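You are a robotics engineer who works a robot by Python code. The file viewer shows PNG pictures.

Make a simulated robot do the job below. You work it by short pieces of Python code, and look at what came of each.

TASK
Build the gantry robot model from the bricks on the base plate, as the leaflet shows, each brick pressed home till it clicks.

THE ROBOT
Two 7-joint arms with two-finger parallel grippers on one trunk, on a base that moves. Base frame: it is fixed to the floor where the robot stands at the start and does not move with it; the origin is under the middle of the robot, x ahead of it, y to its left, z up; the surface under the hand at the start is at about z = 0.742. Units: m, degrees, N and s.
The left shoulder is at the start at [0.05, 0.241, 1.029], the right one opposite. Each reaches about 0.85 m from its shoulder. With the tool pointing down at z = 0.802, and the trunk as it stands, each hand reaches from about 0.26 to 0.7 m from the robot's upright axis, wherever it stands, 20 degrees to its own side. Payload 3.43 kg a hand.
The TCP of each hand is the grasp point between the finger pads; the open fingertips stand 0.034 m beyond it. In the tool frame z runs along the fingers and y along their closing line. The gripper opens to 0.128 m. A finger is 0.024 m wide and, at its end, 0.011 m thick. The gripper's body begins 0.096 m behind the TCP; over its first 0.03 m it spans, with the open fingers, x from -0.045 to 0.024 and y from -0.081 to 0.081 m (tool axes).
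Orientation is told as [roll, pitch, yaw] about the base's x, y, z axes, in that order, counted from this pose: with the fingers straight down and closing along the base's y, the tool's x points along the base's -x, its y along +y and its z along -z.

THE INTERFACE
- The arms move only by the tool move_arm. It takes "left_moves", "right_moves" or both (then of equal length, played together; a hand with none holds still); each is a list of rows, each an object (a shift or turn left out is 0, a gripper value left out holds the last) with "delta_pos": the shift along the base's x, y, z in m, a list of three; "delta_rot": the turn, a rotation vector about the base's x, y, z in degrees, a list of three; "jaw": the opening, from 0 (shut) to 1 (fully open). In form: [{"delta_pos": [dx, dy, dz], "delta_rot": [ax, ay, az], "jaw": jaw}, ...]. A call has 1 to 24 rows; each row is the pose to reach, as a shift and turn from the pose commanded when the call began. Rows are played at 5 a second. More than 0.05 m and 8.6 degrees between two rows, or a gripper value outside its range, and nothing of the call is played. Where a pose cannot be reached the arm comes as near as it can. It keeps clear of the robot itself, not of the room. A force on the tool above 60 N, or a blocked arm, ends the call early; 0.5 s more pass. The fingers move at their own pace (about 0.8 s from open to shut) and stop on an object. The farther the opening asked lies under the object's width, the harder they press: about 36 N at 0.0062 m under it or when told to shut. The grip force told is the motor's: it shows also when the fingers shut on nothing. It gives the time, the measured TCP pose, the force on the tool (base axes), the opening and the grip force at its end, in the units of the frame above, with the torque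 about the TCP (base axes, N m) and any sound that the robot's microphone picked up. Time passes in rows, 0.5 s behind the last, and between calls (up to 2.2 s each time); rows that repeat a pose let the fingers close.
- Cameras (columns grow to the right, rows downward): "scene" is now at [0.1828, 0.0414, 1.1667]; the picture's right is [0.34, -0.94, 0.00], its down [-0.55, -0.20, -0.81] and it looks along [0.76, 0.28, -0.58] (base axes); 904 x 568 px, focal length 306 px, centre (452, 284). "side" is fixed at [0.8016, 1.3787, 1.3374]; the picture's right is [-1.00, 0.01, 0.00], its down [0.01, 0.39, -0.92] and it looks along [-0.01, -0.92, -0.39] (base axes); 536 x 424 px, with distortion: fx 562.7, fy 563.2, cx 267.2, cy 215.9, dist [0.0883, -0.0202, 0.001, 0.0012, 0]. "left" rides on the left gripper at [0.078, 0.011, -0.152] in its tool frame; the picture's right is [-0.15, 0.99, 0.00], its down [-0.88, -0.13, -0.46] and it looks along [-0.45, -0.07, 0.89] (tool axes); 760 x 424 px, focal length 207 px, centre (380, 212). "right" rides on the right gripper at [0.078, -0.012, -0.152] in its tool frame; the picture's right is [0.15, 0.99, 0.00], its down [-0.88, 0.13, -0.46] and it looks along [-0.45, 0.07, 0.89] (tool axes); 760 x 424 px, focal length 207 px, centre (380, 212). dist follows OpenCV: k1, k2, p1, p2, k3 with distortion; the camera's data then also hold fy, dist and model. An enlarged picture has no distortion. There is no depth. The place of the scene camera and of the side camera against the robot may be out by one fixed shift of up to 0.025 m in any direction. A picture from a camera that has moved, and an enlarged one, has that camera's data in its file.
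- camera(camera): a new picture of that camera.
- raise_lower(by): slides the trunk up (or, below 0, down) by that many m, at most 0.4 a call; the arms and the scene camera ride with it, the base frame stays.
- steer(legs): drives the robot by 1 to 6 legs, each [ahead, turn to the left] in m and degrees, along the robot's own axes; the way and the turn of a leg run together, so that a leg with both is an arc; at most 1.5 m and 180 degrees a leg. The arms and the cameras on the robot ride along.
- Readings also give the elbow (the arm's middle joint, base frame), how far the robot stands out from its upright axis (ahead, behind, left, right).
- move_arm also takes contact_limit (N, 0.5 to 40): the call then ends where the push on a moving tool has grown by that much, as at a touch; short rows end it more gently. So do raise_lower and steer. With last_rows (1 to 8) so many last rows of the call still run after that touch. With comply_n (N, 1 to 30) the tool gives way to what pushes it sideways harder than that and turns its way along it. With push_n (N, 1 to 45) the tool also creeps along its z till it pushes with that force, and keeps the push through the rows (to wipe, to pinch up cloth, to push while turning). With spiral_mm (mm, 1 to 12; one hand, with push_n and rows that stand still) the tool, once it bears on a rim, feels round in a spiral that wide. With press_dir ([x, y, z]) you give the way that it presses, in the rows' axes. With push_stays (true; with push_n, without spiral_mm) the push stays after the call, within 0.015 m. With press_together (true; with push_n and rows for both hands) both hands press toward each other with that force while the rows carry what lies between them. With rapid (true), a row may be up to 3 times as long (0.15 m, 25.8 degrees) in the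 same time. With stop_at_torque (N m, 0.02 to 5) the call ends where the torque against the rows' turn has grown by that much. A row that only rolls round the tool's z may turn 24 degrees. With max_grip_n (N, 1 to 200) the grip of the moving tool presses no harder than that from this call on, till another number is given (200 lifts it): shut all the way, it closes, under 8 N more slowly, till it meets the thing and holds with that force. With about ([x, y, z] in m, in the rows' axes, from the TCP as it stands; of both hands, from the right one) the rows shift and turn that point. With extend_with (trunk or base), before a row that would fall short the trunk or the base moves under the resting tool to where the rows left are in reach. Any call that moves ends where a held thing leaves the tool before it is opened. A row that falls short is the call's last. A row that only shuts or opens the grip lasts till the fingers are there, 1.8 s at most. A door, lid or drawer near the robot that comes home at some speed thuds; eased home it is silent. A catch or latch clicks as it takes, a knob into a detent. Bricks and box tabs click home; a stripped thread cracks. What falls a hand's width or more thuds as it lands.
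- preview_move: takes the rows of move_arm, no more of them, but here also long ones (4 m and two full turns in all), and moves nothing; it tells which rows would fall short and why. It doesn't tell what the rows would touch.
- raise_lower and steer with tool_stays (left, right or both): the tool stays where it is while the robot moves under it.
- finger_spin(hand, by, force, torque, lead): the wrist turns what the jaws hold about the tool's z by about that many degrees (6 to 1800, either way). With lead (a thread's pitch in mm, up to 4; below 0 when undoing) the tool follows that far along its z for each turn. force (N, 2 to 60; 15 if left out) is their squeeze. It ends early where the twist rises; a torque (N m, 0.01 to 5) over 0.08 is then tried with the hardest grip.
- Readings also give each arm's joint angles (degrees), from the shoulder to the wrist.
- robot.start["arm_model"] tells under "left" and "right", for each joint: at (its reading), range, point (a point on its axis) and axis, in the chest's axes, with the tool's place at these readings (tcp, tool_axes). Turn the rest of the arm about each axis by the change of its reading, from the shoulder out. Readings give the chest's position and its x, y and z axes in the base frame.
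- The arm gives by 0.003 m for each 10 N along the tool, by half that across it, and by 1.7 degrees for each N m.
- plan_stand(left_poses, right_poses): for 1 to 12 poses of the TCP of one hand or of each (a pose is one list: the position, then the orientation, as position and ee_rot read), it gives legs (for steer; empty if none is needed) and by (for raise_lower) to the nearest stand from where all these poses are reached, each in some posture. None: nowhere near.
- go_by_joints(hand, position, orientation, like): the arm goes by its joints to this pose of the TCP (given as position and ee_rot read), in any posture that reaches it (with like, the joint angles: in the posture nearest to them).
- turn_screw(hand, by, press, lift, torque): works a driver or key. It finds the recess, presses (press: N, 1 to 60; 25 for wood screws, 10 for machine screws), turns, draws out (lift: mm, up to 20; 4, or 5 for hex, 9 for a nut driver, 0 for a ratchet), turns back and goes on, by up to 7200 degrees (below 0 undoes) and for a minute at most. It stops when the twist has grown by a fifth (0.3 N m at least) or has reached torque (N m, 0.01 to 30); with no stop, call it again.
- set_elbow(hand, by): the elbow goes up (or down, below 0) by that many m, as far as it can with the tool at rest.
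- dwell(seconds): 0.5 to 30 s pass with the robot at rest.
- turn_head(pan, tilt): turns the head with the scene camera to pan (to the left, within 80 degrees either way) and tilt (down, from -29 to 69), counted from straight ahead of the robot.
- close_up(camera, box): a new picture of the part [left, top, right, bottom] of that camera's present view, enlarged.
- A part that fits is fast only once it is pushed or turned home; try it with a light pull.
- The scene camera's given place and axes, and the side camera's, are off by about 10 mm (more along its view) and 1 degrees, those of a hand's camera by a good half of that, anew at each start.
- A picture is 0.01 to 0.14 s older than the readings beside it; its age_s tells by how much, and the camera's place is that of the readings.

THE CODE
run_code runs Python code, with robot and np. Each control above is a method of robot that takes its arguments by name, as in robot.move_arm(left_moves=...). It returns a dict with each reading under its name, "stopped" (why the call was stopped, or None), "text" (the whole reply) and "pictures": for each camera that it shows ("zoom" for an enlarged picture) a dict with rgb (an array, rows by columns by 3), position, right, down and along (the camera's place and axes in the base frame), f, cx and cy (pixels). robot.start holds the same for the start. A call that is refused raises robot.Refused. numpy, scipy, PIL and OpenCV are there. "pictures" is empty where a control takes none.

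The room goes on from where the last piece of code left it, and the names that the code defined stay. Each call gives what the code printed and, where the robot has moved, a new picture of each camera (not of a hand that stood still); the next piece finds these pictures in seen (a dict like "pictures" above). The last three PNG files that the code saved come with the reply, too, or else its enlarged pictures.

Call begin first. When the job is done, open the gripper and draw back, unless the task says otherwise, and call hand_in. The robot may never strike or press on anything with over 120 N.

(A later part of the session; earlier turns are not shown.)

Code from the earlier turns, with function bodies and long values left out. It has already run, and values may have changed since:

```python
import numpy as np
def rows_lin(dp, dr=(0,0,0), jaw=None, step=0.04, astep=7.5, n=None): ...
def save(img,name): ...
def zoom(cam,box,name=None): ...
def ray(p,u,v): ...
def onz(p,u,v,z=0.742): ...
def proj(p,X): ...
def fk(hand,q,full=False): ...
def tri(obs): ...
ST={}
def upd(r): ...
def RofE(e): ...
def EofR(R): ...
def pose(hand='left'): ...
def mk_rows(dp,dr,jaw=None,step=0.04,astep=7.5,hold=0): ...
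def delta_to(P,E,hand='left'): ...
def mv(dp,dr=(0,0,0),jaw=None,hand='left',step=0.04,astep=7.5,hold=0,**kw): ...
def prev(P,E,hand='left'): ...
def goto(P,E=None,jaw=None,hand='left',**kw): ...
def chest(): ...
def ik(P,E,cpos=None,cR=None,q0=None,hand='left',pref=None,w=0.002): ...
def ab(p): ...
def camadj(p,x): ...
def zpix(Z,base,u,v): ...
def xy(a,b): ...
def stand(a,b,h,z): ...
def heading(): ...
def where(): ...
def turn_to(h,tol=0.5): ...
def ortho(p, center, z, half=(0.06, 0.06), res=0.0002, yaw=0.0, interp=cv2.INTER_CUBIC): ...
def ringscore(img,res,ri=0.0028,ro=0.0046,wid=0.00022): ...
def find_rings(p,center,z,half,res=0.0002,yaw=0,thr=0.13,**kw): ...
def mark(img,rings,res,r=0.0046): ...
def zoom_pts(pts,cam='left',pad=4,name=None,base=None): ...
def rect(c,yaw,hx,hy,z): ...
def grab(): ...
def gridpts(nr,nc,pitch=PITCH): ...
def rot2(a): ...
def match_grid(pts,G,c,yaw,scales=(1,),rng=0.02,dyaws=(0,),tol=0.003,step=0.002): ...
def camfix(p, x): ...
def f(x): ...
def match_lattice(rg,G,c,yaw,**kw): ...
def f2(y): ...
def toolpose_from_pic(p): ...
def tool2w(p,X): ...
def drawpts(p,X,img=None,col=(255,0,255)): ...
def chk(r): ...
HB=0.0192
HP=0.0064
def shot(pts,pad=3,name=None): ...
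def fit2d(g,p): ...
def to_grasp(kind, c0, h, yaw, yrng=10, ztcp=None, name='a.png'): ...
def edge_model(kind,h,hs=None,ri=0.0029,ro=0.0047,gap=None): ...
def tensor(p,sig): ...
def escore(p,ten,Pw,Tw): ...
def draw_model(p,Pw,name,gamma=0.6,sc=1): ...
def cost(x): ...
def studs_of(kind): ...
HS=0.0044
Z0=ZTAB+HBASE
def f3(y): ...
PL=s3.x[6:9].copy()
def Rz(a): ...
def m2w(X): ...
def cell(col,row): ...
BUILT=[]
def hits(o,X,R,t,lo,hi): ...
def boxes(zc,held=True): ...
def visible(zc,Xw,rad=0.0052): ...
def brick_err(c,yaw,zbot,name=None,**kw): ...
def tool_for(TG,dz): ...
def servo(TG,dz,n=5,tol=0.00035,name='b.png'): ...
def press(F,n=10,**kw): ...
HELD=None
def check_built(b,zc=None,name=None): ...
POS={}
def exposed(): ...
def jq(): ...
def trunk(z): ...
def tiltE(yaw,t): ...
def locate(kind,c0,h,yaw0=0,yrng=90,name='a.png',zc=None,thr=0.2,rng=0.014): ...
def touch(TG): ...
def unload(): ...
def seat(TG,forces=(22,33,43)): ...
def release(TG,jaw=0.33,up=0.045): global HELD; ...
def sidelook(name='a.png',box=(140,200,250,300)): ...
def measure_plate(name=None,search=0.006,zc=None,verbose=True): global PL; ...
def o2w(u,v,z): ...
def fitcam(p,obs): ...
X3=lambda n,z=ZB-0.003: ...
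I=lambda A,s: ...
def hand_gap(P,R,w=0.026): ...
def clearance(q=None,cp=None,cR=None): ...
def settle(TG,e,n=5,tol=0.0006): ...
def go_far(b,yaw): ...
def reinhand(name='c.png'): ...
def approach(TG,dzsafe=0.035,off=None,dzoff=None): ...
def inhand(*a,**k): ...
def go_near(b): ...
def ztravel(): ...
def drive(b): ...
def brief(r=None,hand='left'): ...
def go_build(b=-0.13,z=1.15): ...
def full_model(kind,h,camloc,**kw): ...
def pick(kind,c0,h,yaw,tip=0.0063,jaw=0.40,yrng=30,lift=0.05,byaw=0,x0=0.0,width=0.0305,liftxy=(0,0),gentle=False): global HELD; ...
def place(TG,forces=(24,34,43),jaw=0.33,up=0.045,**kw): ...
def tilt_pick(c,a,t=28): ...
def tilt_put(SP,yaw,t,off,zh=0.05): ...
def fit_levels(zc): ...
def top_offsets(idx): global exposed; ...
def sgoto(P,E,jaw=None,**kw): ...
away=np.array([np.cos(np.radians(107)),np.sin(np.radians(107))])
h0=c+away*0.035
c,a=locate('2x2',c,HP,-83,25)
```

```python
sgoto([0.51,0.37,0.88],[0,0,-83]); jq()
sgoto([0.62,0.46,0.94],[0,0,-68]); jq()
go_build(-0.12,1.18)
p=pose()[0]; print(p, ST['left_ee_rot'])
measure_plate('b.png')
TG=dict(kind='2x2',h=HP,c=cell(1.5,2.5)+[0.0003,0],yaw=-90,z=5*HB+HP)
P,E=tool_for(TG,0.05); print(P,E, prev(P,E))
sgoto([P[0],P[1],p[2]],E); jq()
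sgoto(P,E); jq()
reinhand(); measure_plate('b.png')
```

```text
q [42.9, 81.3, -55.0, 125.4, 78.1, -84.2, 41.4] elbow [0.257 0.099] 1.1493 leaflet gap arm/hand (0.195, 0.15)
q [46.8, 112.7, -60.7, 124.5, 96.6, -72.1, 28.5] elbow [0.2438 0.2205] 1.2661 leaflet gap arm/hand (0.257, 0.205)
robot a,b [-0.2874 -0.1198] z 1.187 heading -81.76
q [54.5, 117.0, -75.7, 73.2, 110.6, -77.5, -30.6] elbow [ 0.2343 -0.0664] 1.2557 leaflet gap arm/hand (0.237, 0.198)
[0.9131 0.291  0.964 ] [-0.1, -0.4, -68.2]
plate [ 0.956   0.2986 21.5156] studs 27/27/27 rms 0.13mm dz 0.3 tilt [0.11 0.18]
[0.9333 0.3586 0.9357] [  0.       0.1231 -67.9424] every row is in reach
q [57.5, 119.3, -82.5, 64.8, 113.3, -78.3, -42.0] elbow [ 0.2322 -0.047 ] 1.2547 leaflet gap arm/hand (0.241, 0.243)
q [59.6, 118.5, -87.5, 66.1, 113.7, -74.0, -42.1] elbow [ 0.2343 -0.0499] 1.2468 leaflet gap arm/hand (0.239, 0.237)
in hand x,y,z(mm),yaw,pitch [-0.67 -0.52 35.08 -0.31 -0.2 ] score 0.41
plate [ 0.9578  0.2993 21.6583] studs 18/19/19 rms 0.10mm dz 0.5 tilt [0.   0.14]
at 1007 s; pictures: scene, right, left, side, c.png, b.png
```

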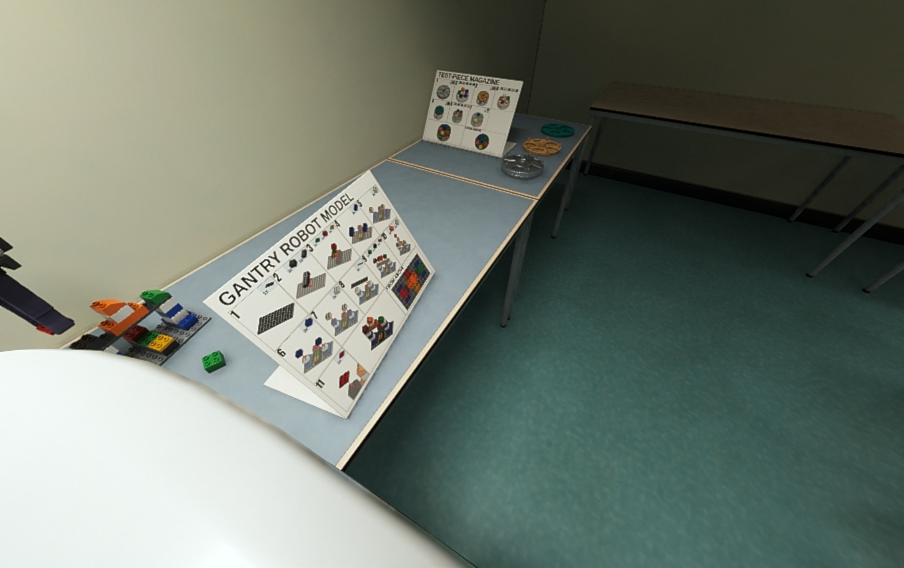

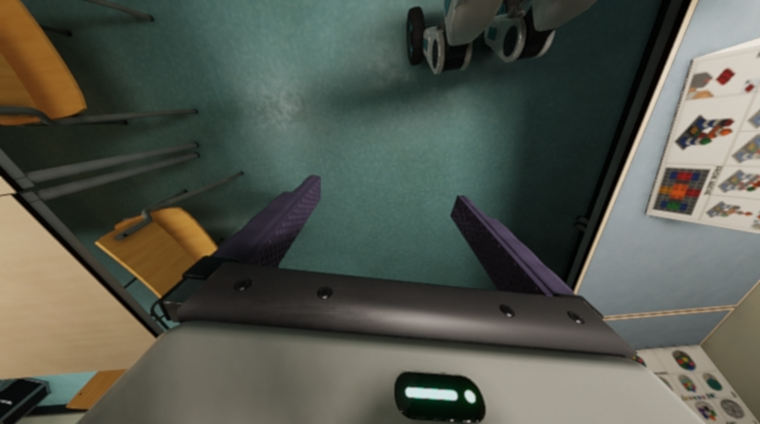

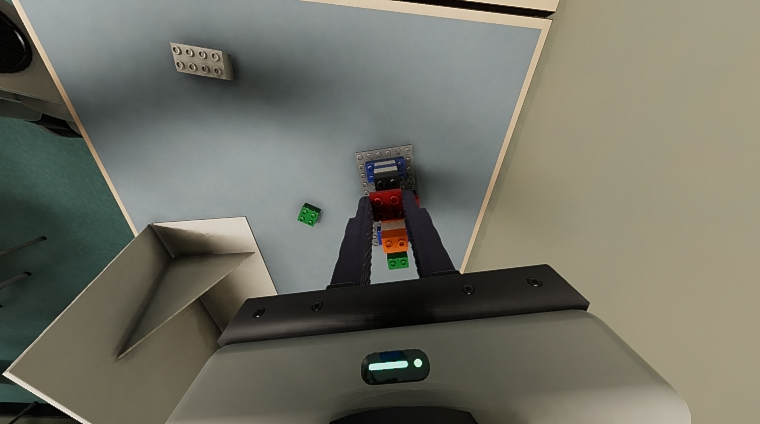

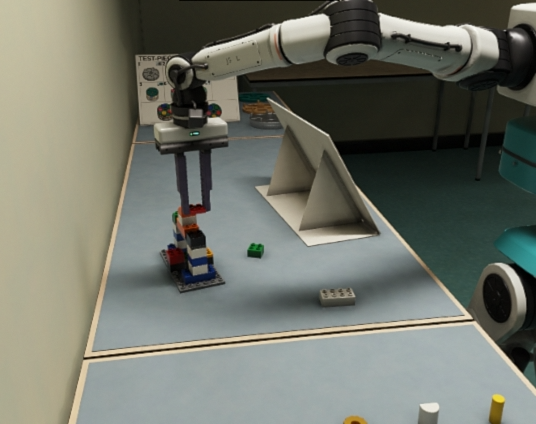

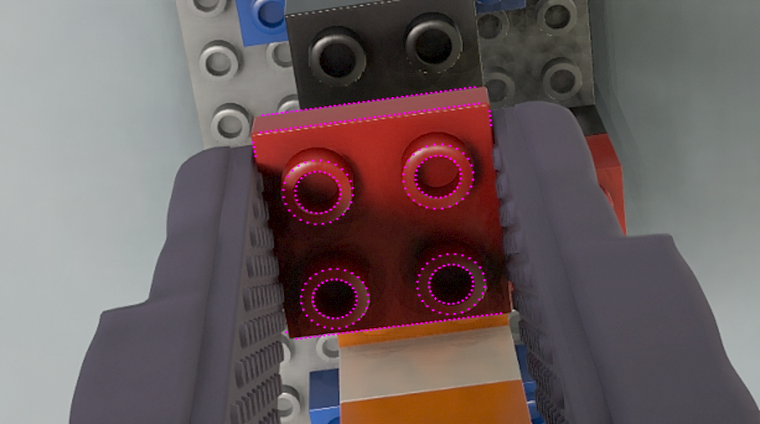

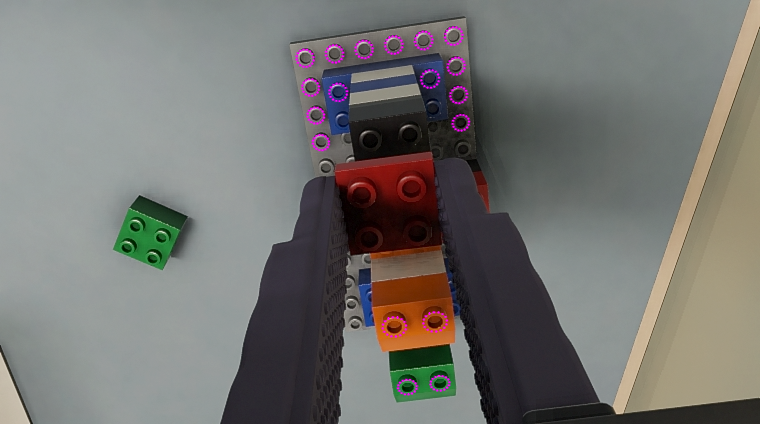

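```python
approach(TG); e=touch(TG); e=settle(TG,e,tol=0.0005); print(e)
sidelook('a.png',(160,200,230,265))
```

```text
q [60.5, 116.6, -90.6, 64.1, 114.4, -72.4, -42.5] elbow [ 0.2399 -0.0581] 1.2394 leaflet gap arm/hand (0.235, 0.24)
in hand x,y,z(mm),yaw,pitch [-0.6  -0.52 34.92 -0.3  -0.18] score 0.41
plate [ 0.9576  0.2989 21.6474] studs 18/18/18 rms 0.11mm dz 1.1 tilt [-0.02  0.12]
   brick err (model frame, mm) [ -0.17  -2.18 -16.75] rot [-0.   -0.04 -0.26]
   brick err (model frame, mm) [-0.38  1.01  0.28] rot [ 0.09 -0.03 -0.29]
   brick err (model frame, mm) [-0.04 -0.   -1.08] rot [ 0.03  0.01 -0.31]
   brick err (model frame, mm) [-0.04  0.04 -5.01] rot [ 0.02 -0.   -0.31]
   brick err (model frame, mm) [ 0.71  0.45 -2.41] rot [ 0.    0.01 -0.29]
   brick err (model frame, mm) [ 0.1  -0.91 -2.64] rot [ 0.04 -0.01 -0.31]
   brick err (model frame, mm) [ 0.22  0.33 -0.88] rot [ 0.01 -0.01 -0.31]
P [0.9357 0.3582 0.889 ] E [-0.2, 0.2, -67.8] F [-0.3, -0.4, 0.5] open 0.0307 gf 35.6 ['stopped in row 7 (left hand): the force on the tool changed ']
plate [ 0.9571  0.2983 21.5705] studs 16/16/16 rms 0.07mm dz -0.4 tilt [0.03 0.17]
   brick err (model frame, mm) [-0.19 -0.9  -3.63] rot [ 0.02  0.   -0.3 ]
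   brick err (model frame, mm) [-0.3  -0.06 -3.65] rot [ 0.02  0.02 -0.33]
     F [-0.1, -1.0, 0.4]
[-0.0003 -0.0001 -0.0037]
at 1017 s; pictures: scene, left, side, c.png, b.png, a.png
```

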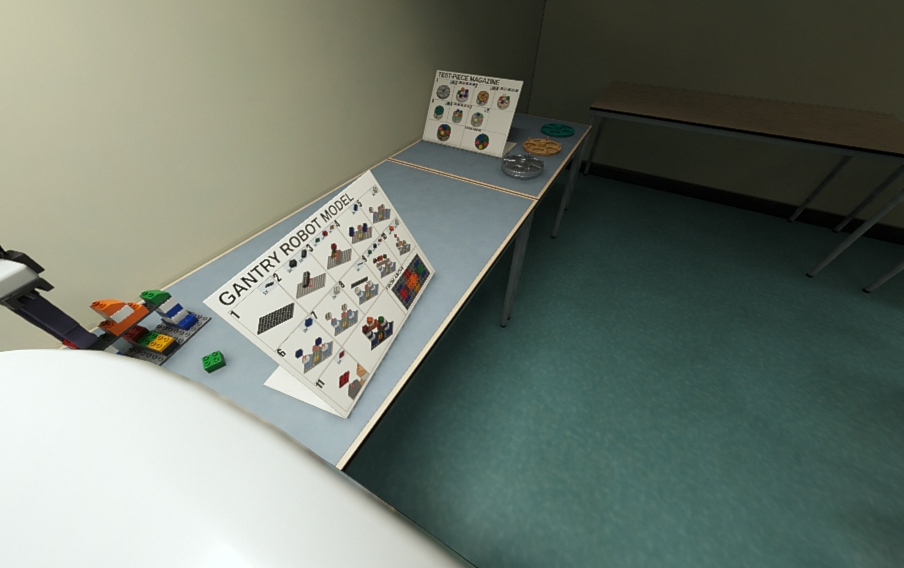

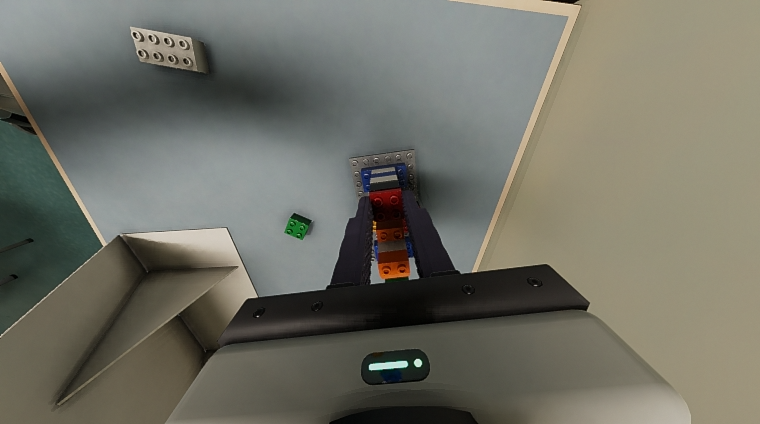

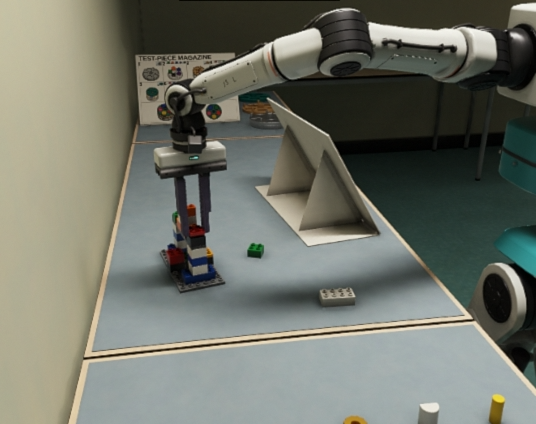

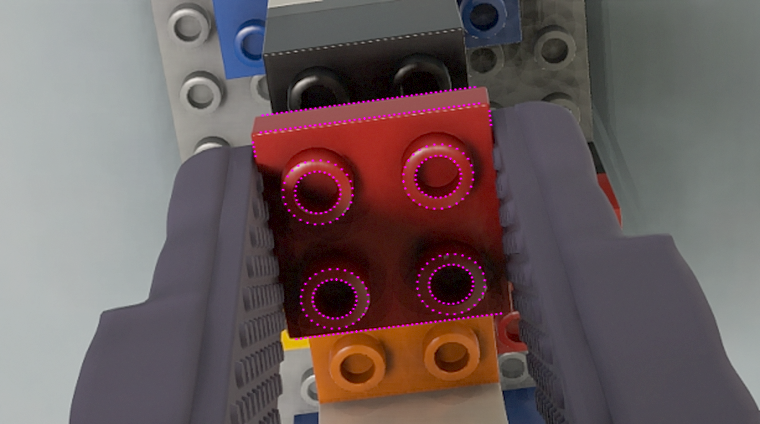

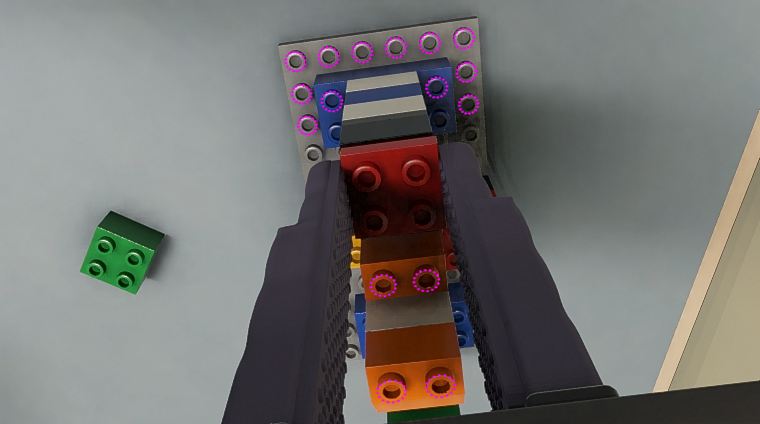

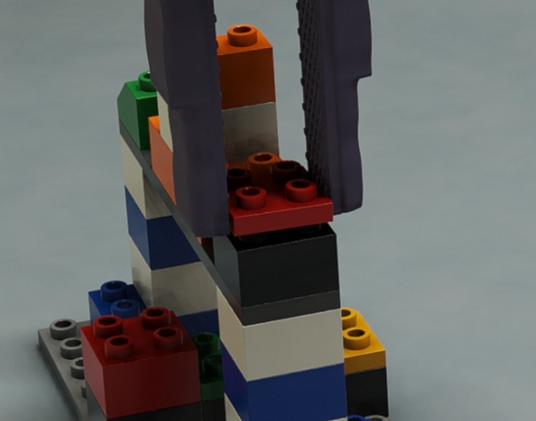

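```python
z=robot.close_up(camera='side',box=[175,215,220,251])['pictures']['zoom']
save(z['rgb'],'a.png')
z=robot.close_up(camera='left',box=[345,165,430,225])['pictures']['zoom']
save(z['rgb'],'c.png')
reinhand(); 
dp,dr,e,rv=brick_err(TG['c'],TG['yaw'],TG['z'],None)
save(z['rgb'],'d.png')
```

```text
in hand x,y,z(mm),yaw,pitch [-0.57 -0.52 34.97 -0.34 -0.14] score 0.39
plate [ 0.9583  0.2978 21.6451] studs 16/16/16 rms 0.07mm dz 0.8 tilt [0.09 0.16]
   brick err (model frame, mm) [-0.31 -0.09 -3.63] rot [ 0.02  0.03 -0.28]
at 1017 s; pictures: a.png, c.png, d.png
```

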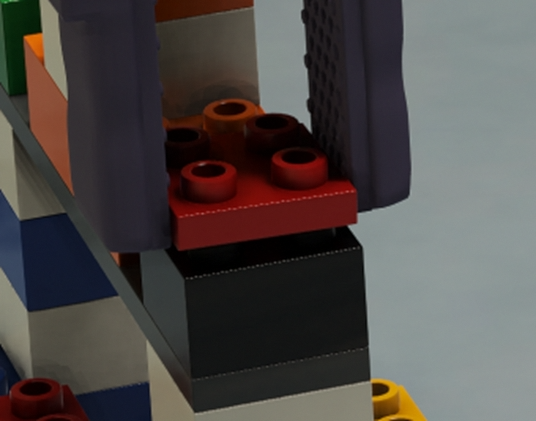

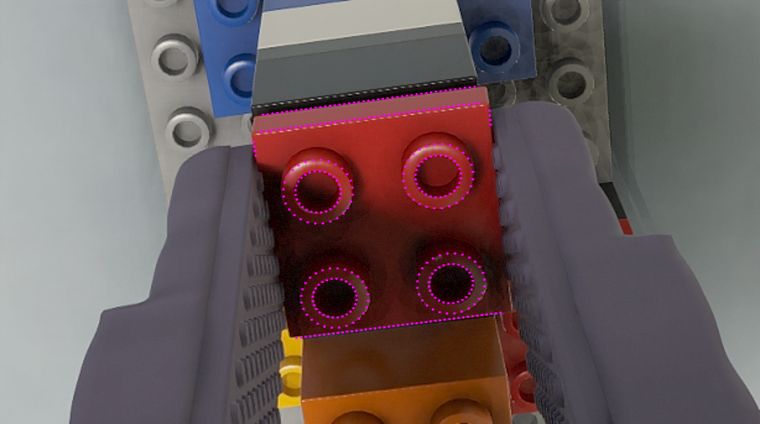

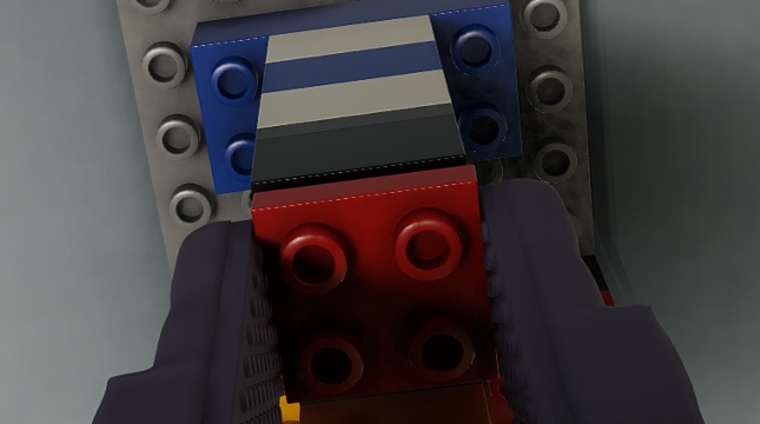

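```python
zs=robot.close_up(camera='side',box=[175,215,220,251])['pictures']['zoom']
def pj(z,X):
    d=np.array(X)-np.array(z['position']); w=d@np.array(z['along'])
    return np.array([z['cx']+z['f']*(d@np.array(z['right']))/w, z['cy']+z['f']*(d@np.array(z['down']))/w])
def M2B(x,y,zz): 
    return np.r_[np.array(PL[:2])+rot2(PL[2])@[x,y],Z0+zz]
cx,cy=TG['c']; zt=TG['z']
for sx in (1,-1):
    b=pj(zs,M2B(cx+sx*0.0159,cy+0.0159,zt))
    print(sx,b,[ (pj(zs,M2B(cx+sx*0.0159+d[0],cy+0.0159+d[1],zt+d[2]))-b).round(2) for d in np.eye(3)*0.001], pj(zs,M2B(cx+sx*0.0159,cy+0.0159,zt-HB))-b)
im=zs['rgb'].astype(float); im=np.clip((im/255)**0.5*255*1.2,0,255).astype(np.uint8)
import cv2
crop=cv2.resize(im[180:300,150:390],None,fx=4,fy=4,interpolation=cv2.INTER_CUBIC)
save(crop,'a.png')
```

```text
1 [154.4945 349.61  ] [array([-5.79,  1.  ]), array([1.56, 2.42]), array([-0.33, -5.36])] [  6.2617 102.1117]
-1 [336.8791 318.2131] [array([-5.68,  0.98]), array([1.68, 2.37]), array([-0.26, -5.31])] [  4.9841 101.3094]
at 1017 s; pictures: a.png
```

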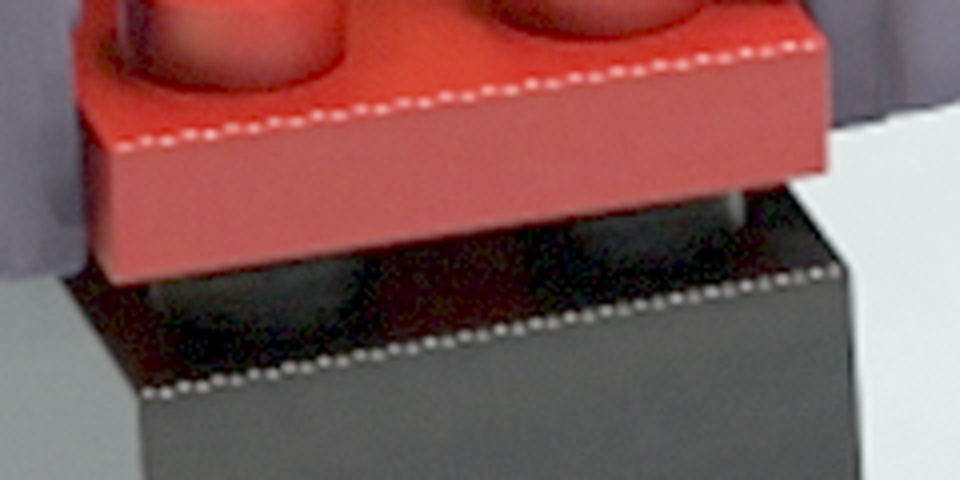

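```python
def gapview(name='a.png'):
    zs=robot.close_up(camera='side',box=[175,215,220,251])['pictures']['zoom']
    im=zs['rgb'].astype(float); im=np.clip((im/255)**0.5*255*1.2,0,255).astype(np.uint8)
    save(cv2.resize(im[180:300,150:390],None,fx=4,fy=4,interpolation=cv2.INTER_CUBIC),name)
TG['c']=cell(1.5,2.5)+[-0.0002,-0.0003]
dp,dr,e,rv=brick_err(TG['c'],TG['yaw'],TG['z'],None)
d=Rz(PL[2])@np.r_[e[:2],0]
mv(d+[0,0,0.0002],hold=1)
r=mv([0,0,-0.004],step=0.0006,contact_limit=3); brief(r)
dp,dr,e,rv=brick_err(TG['c'],TG['yaw'],TG['z'],None)
gapview()
z=robot.close_up(camera='left',box=[355,170,420,215])['pictures']['zoom']; save(z['rgb'],'c.png')
```

```text
plate [ 0.9583  0.2978 21.6683] studs 16/16/16 rms 0.06mm dz 0.8 tilt [0.1  0.14]
   brick err (model frame, mm) [-0.84 -0.41 -3.65] rot [ 0.02  0.01 -0.26]
P [0.936  0.3581 0.8876] E [-0.3, 0.3, -67.9] F [0.1, -0.7, 0.9] open 0.0307 gf 35.8 ['stopped in row 5 (left hand): the force on the tool changed ']
plate [ 0.9582  0.2989 21.599 ] studs 16/16/16 rms 0.07mm dz 0.4 tilt [0.02 0.21]
   brick err (model frame, mm) [ 0.13 -0.2  -2.3 ] rot [ 0.04  0.02 -0.19]
at 1018 s; pictures: scene, side, a.png, c.png
```

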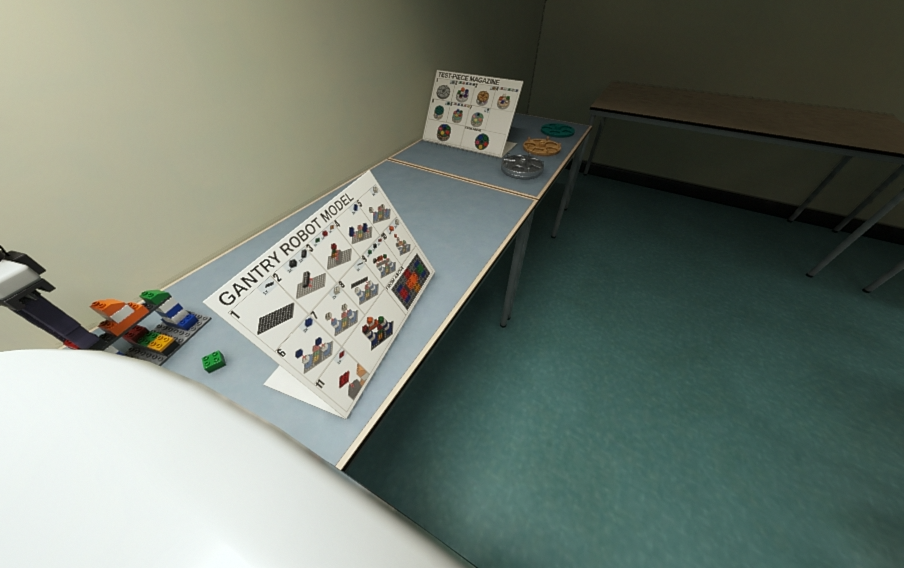

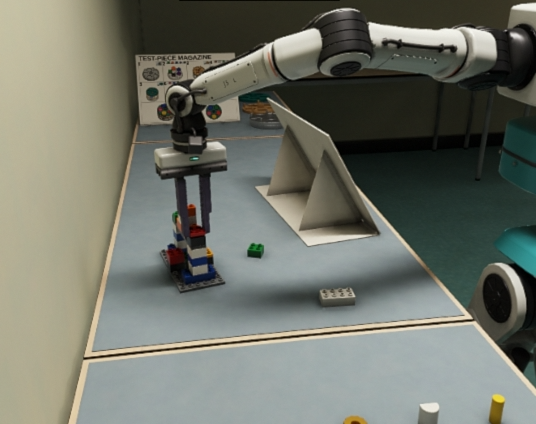

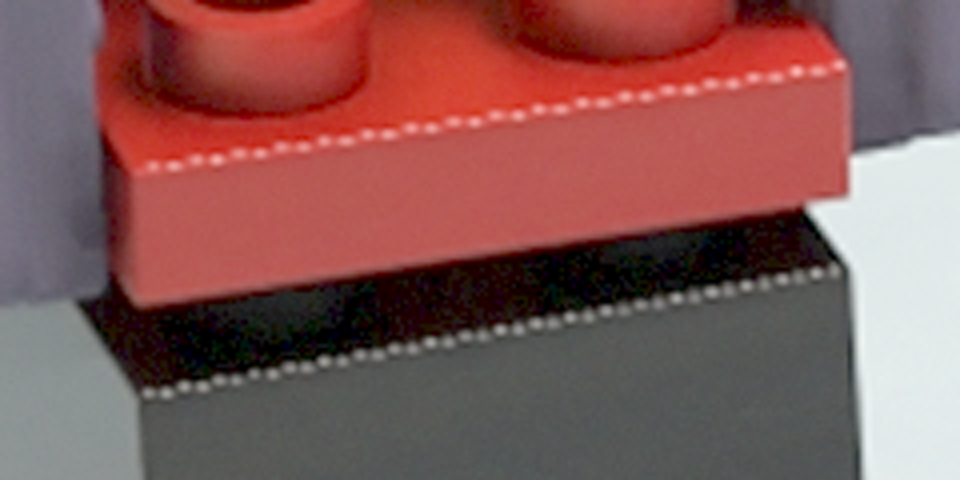

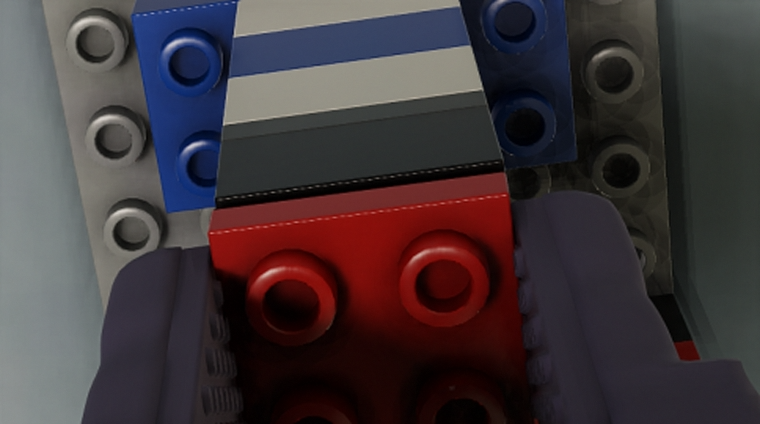

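```python
cl,e=seat(TG,(24,33)); print(cl,e)
gapview()
```

```text
P [0.936  0.3573 0.884 ] E [-0.2, -0.4, -67.9] F [-0.6, 0.4, 24.0] open 0.0307 gf 36.4 
   brick err (model frame, mm) [ 0.1  -0.11  0.74] rot [ 0.65 -0.03 -0.23]
P [0.9358 0.3572 0.8838] E [0.0, -0.4, -67.8] F [0.6, 0.7, 33.0] open 0.0307 gf 35.8 
   brick err (model frame, mm) [ 0.06 -0.11  0.85] rot [ 0.67  0.1  -0.25]
unloaded [-0.22  0.29  3.29]
False [ 0.0001 -0.0001  0.0008]
at 1026 s; pictures: scene, left, side, b.png, a.png
```

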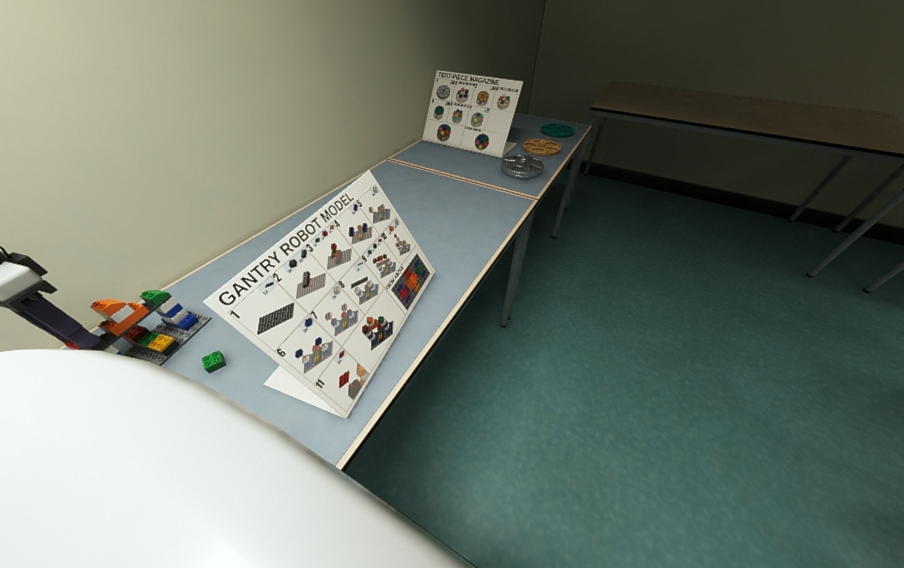

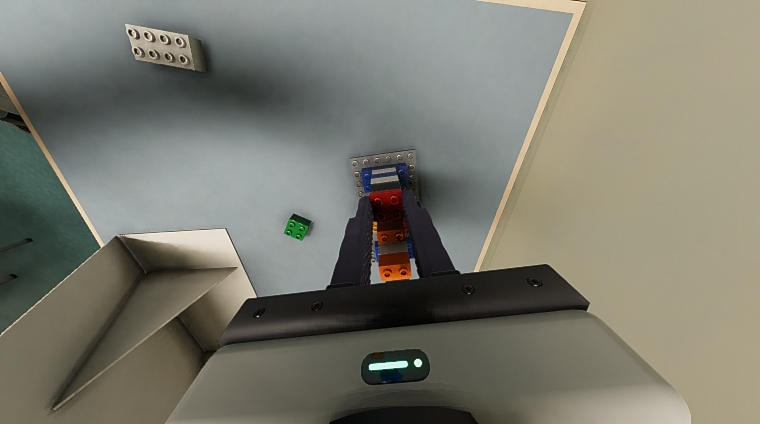

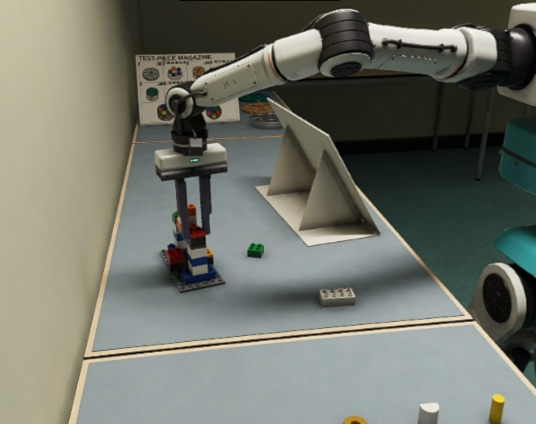

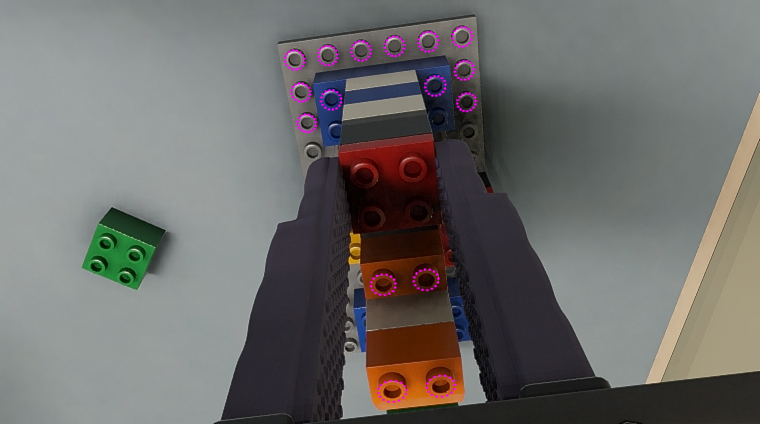

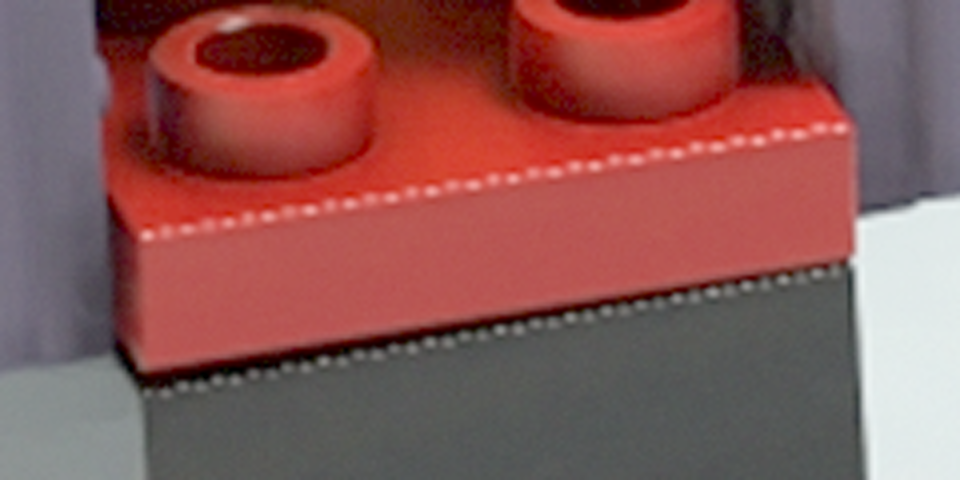

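```python
r=mv([0,0,0.0004],jaw=0.33,hold=2); brief(r)
r=mv([0,0,0.012],step=0.003,contact_limit=5); brief(r)
r=mv([0,0,0.012],step=0.01,hold=1); brief(r)
gapview()
```

```text
P [0.9357 0.3589 0.8829] E [-0.1, 0.1, -67.7] F [0.2, -0.2, -0.2] open 0.0428 gf 0.1 
P [0.9354 0.3565 0.8947] E [0.0, 0.1, -67.7] F [0.0, 0.1, 1.1] open 0.0428 gf 0.1 
P [0.9336 0.3568 0.9061] E [-0.2, 0.2, -67.8] F [0.0, -0.4, 0.4] open 0.0428 gf 0.1 
at 1029 s; pictures: scene, left, side, a.png
```

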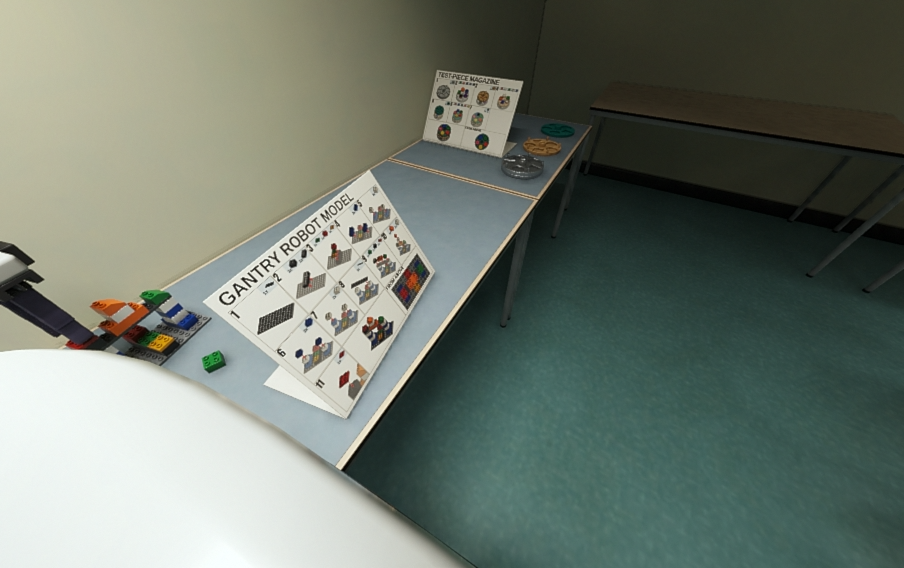

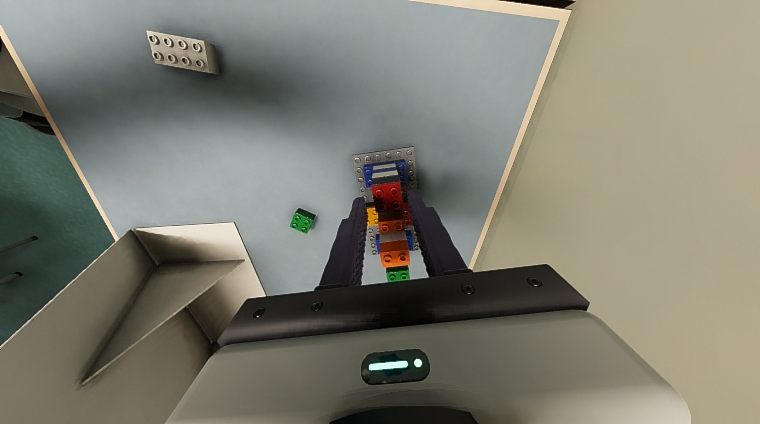

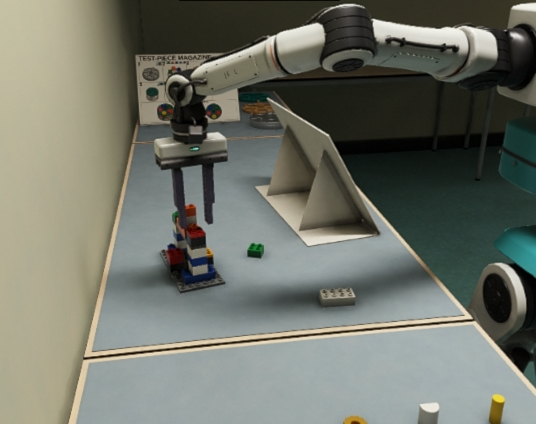

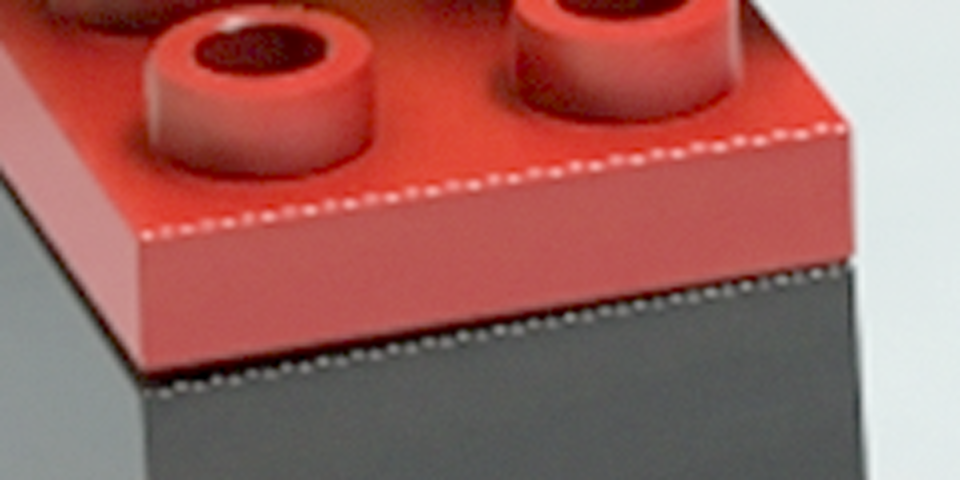

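```python
HELD=None
Pt,Rt=measure_plate('b.png')
tip=Pt+Rt@[0,0,0.034]; e=np.r_[TG['c']+[0.0003,0.0003],TG['z']+HP+HS+0.006]-tip; print(e*1000)
r=mv([0,0,0],jaw=0.025,hold=3); brief(r)
r=mv(Rz(PL[2])@e,step=0.003,hold=1,contact_limit=4); brief(r)
r=mv([0,0,-0.009],step=0.0008,contact_limit=3); brief(r)
sidelook('c.png',(160,200,230,265))
```

```text
plate [ 0.9581  0.2983 21.6126] studs 22/24/24 rms 0.07mm dz 1.2 tilt [0.09 0.11]
[ 1.0528  0.1304 -5.1116]
P [0.9337 0.3569 0.9061] E [-0.2, 0.1, -67.8] F [0.3, 0.3, -0.7] open 0.0037 gf 0.0 
P [0.9355 0.3568 0.9007] E [-0.2, 0.1, -67.8] F [0.1, -0.6, -0.1] open 0.0037 gf 0.1 
P [0.9361 0.3582 0.8961] E [-0.1, 0.1, -67.8] F [0.7, 0.2, 1.0] open 0.0037 gf 0.1 ['stopped in row 12 (left hand): the force on the tool changed']
at 1034 s; pictures: scene, left, side, b.png, c.png
```

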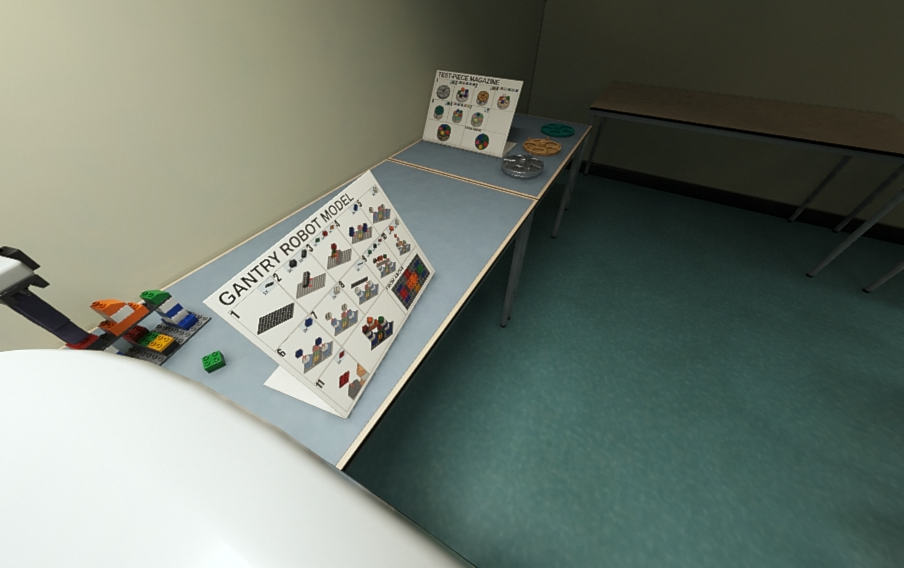

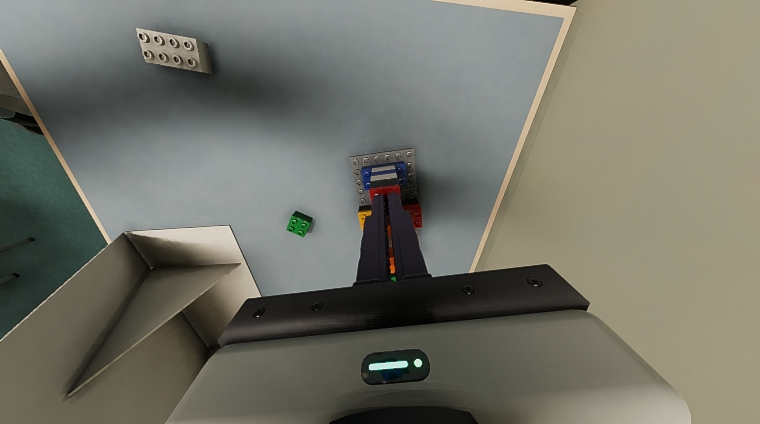

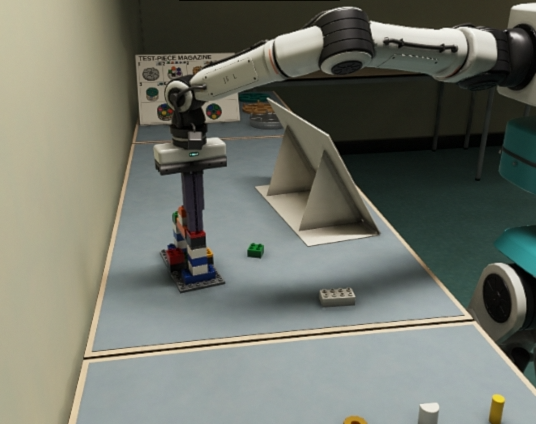

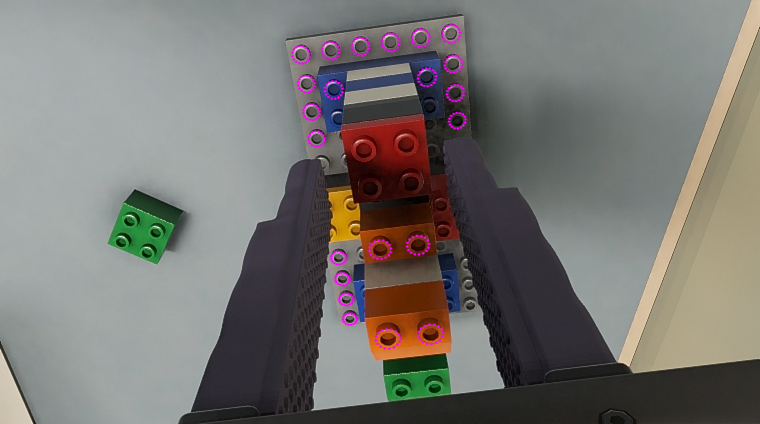

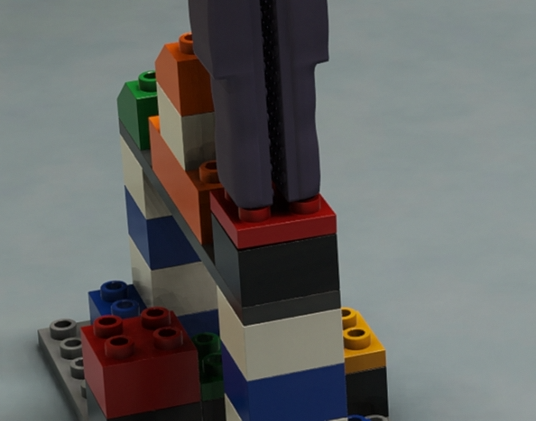

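```python
clicked=False
for F in (22,32,42):
    r=press(F,8)
    if 'click' in r['text']: clicked=True
    if clicked or r['stopped']: break
unload(); print(clicked)
gapview()
```

```text
P [0.9357 0.3586 0.8947] E [-0.1, -0.3, -67.9] F [-0.3, -0.7, 23.1] open 0.0035 gf 0.3 ['heard: click']
unloaded [-0.32 -0.21  2.11]
True
at 1039 s; pictures: scene, side, a.png
```

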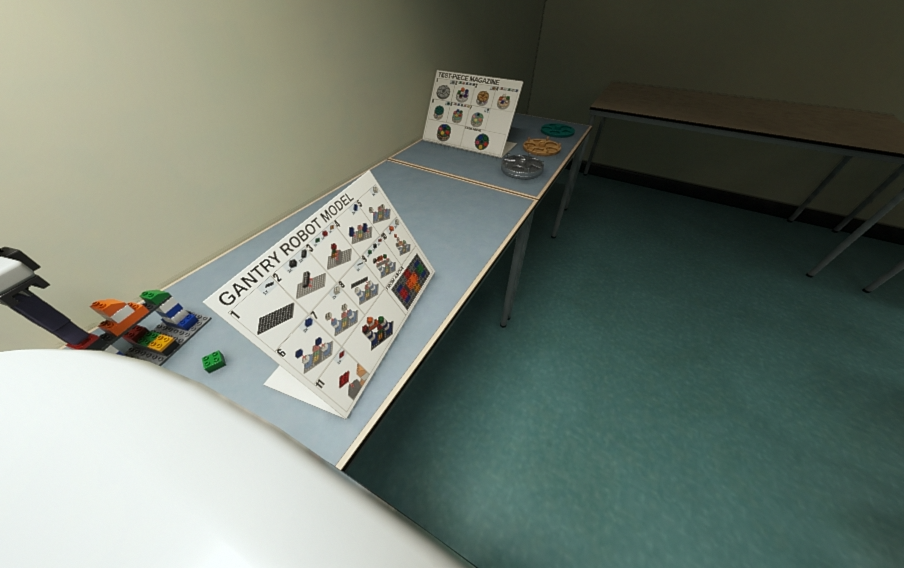

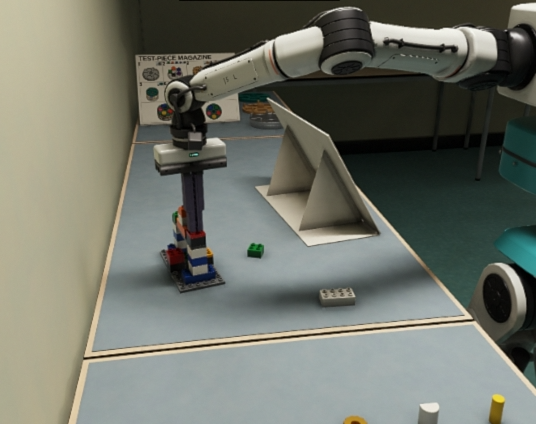

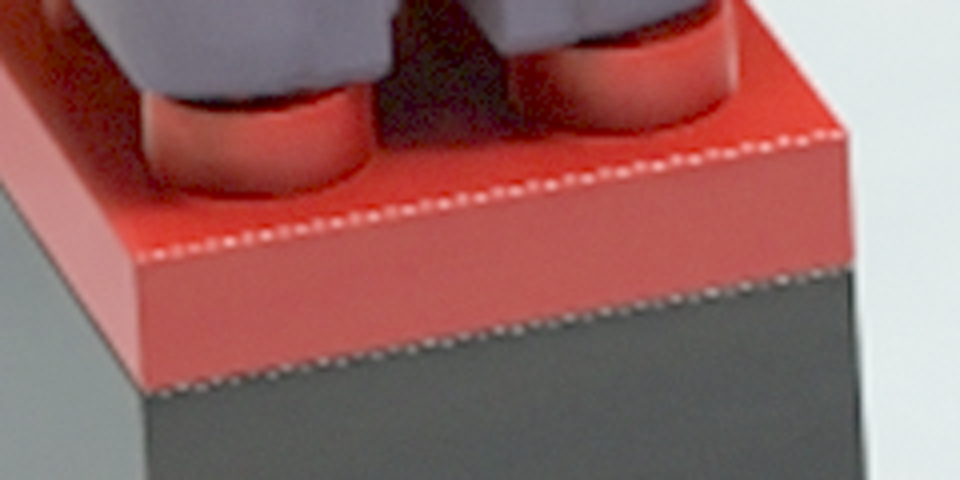

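```python
r=mv([0,0,0.012],step=0.004); r=mv([0,0,0.06],step=0.02,hold=1); brief(r)
BUILT.append(TG)
mv([0,0,0],jaw=1.0,hold=4)
sgoto([0.90,0.32,0.98],[0,0,-20]); jq()
pc=np.array(PL[:2])
sgoto([pc[0]-0.02,pc[1]-0.008,0.98],[0,0,22]); jq()
measure_plate('b.png')
zc=shot(rect(pc,PL[2],0.06,0.115,Z0+0.05)); save(zc['rgb'],'a.png')
sidelook('c.png',(140,195,250,300))
```

```text
P [0.9378 0.3569 0.967 ] E [-0.2, 0.1, -67.8] F [0.5, 0.2, 0.0] open 0.0031 gf 0.1 
q [50.8, 123.6, -76.3, 77.9, 114.9, -75.8, 15.2] elbow [ 0.2236 -0.0448] 1.2823 leaflet gap arm/hand (0.249, 0.209)
q [42.2, 114.1, -68.0, 63.0, 116.8, -78.8, 53.9] elbow [ 0.2451 -0.0948] 1.2678 leaflet gap arm/hand (0.232, 0.205)
plate [ 0.9572  0.299  21.5905] studs 38/39/39 rms 0.10mm dz 0.4 tilt [0.   0.18]
at 1049 s; pictures: scene, left, side, b.png, a.png, c.png
```

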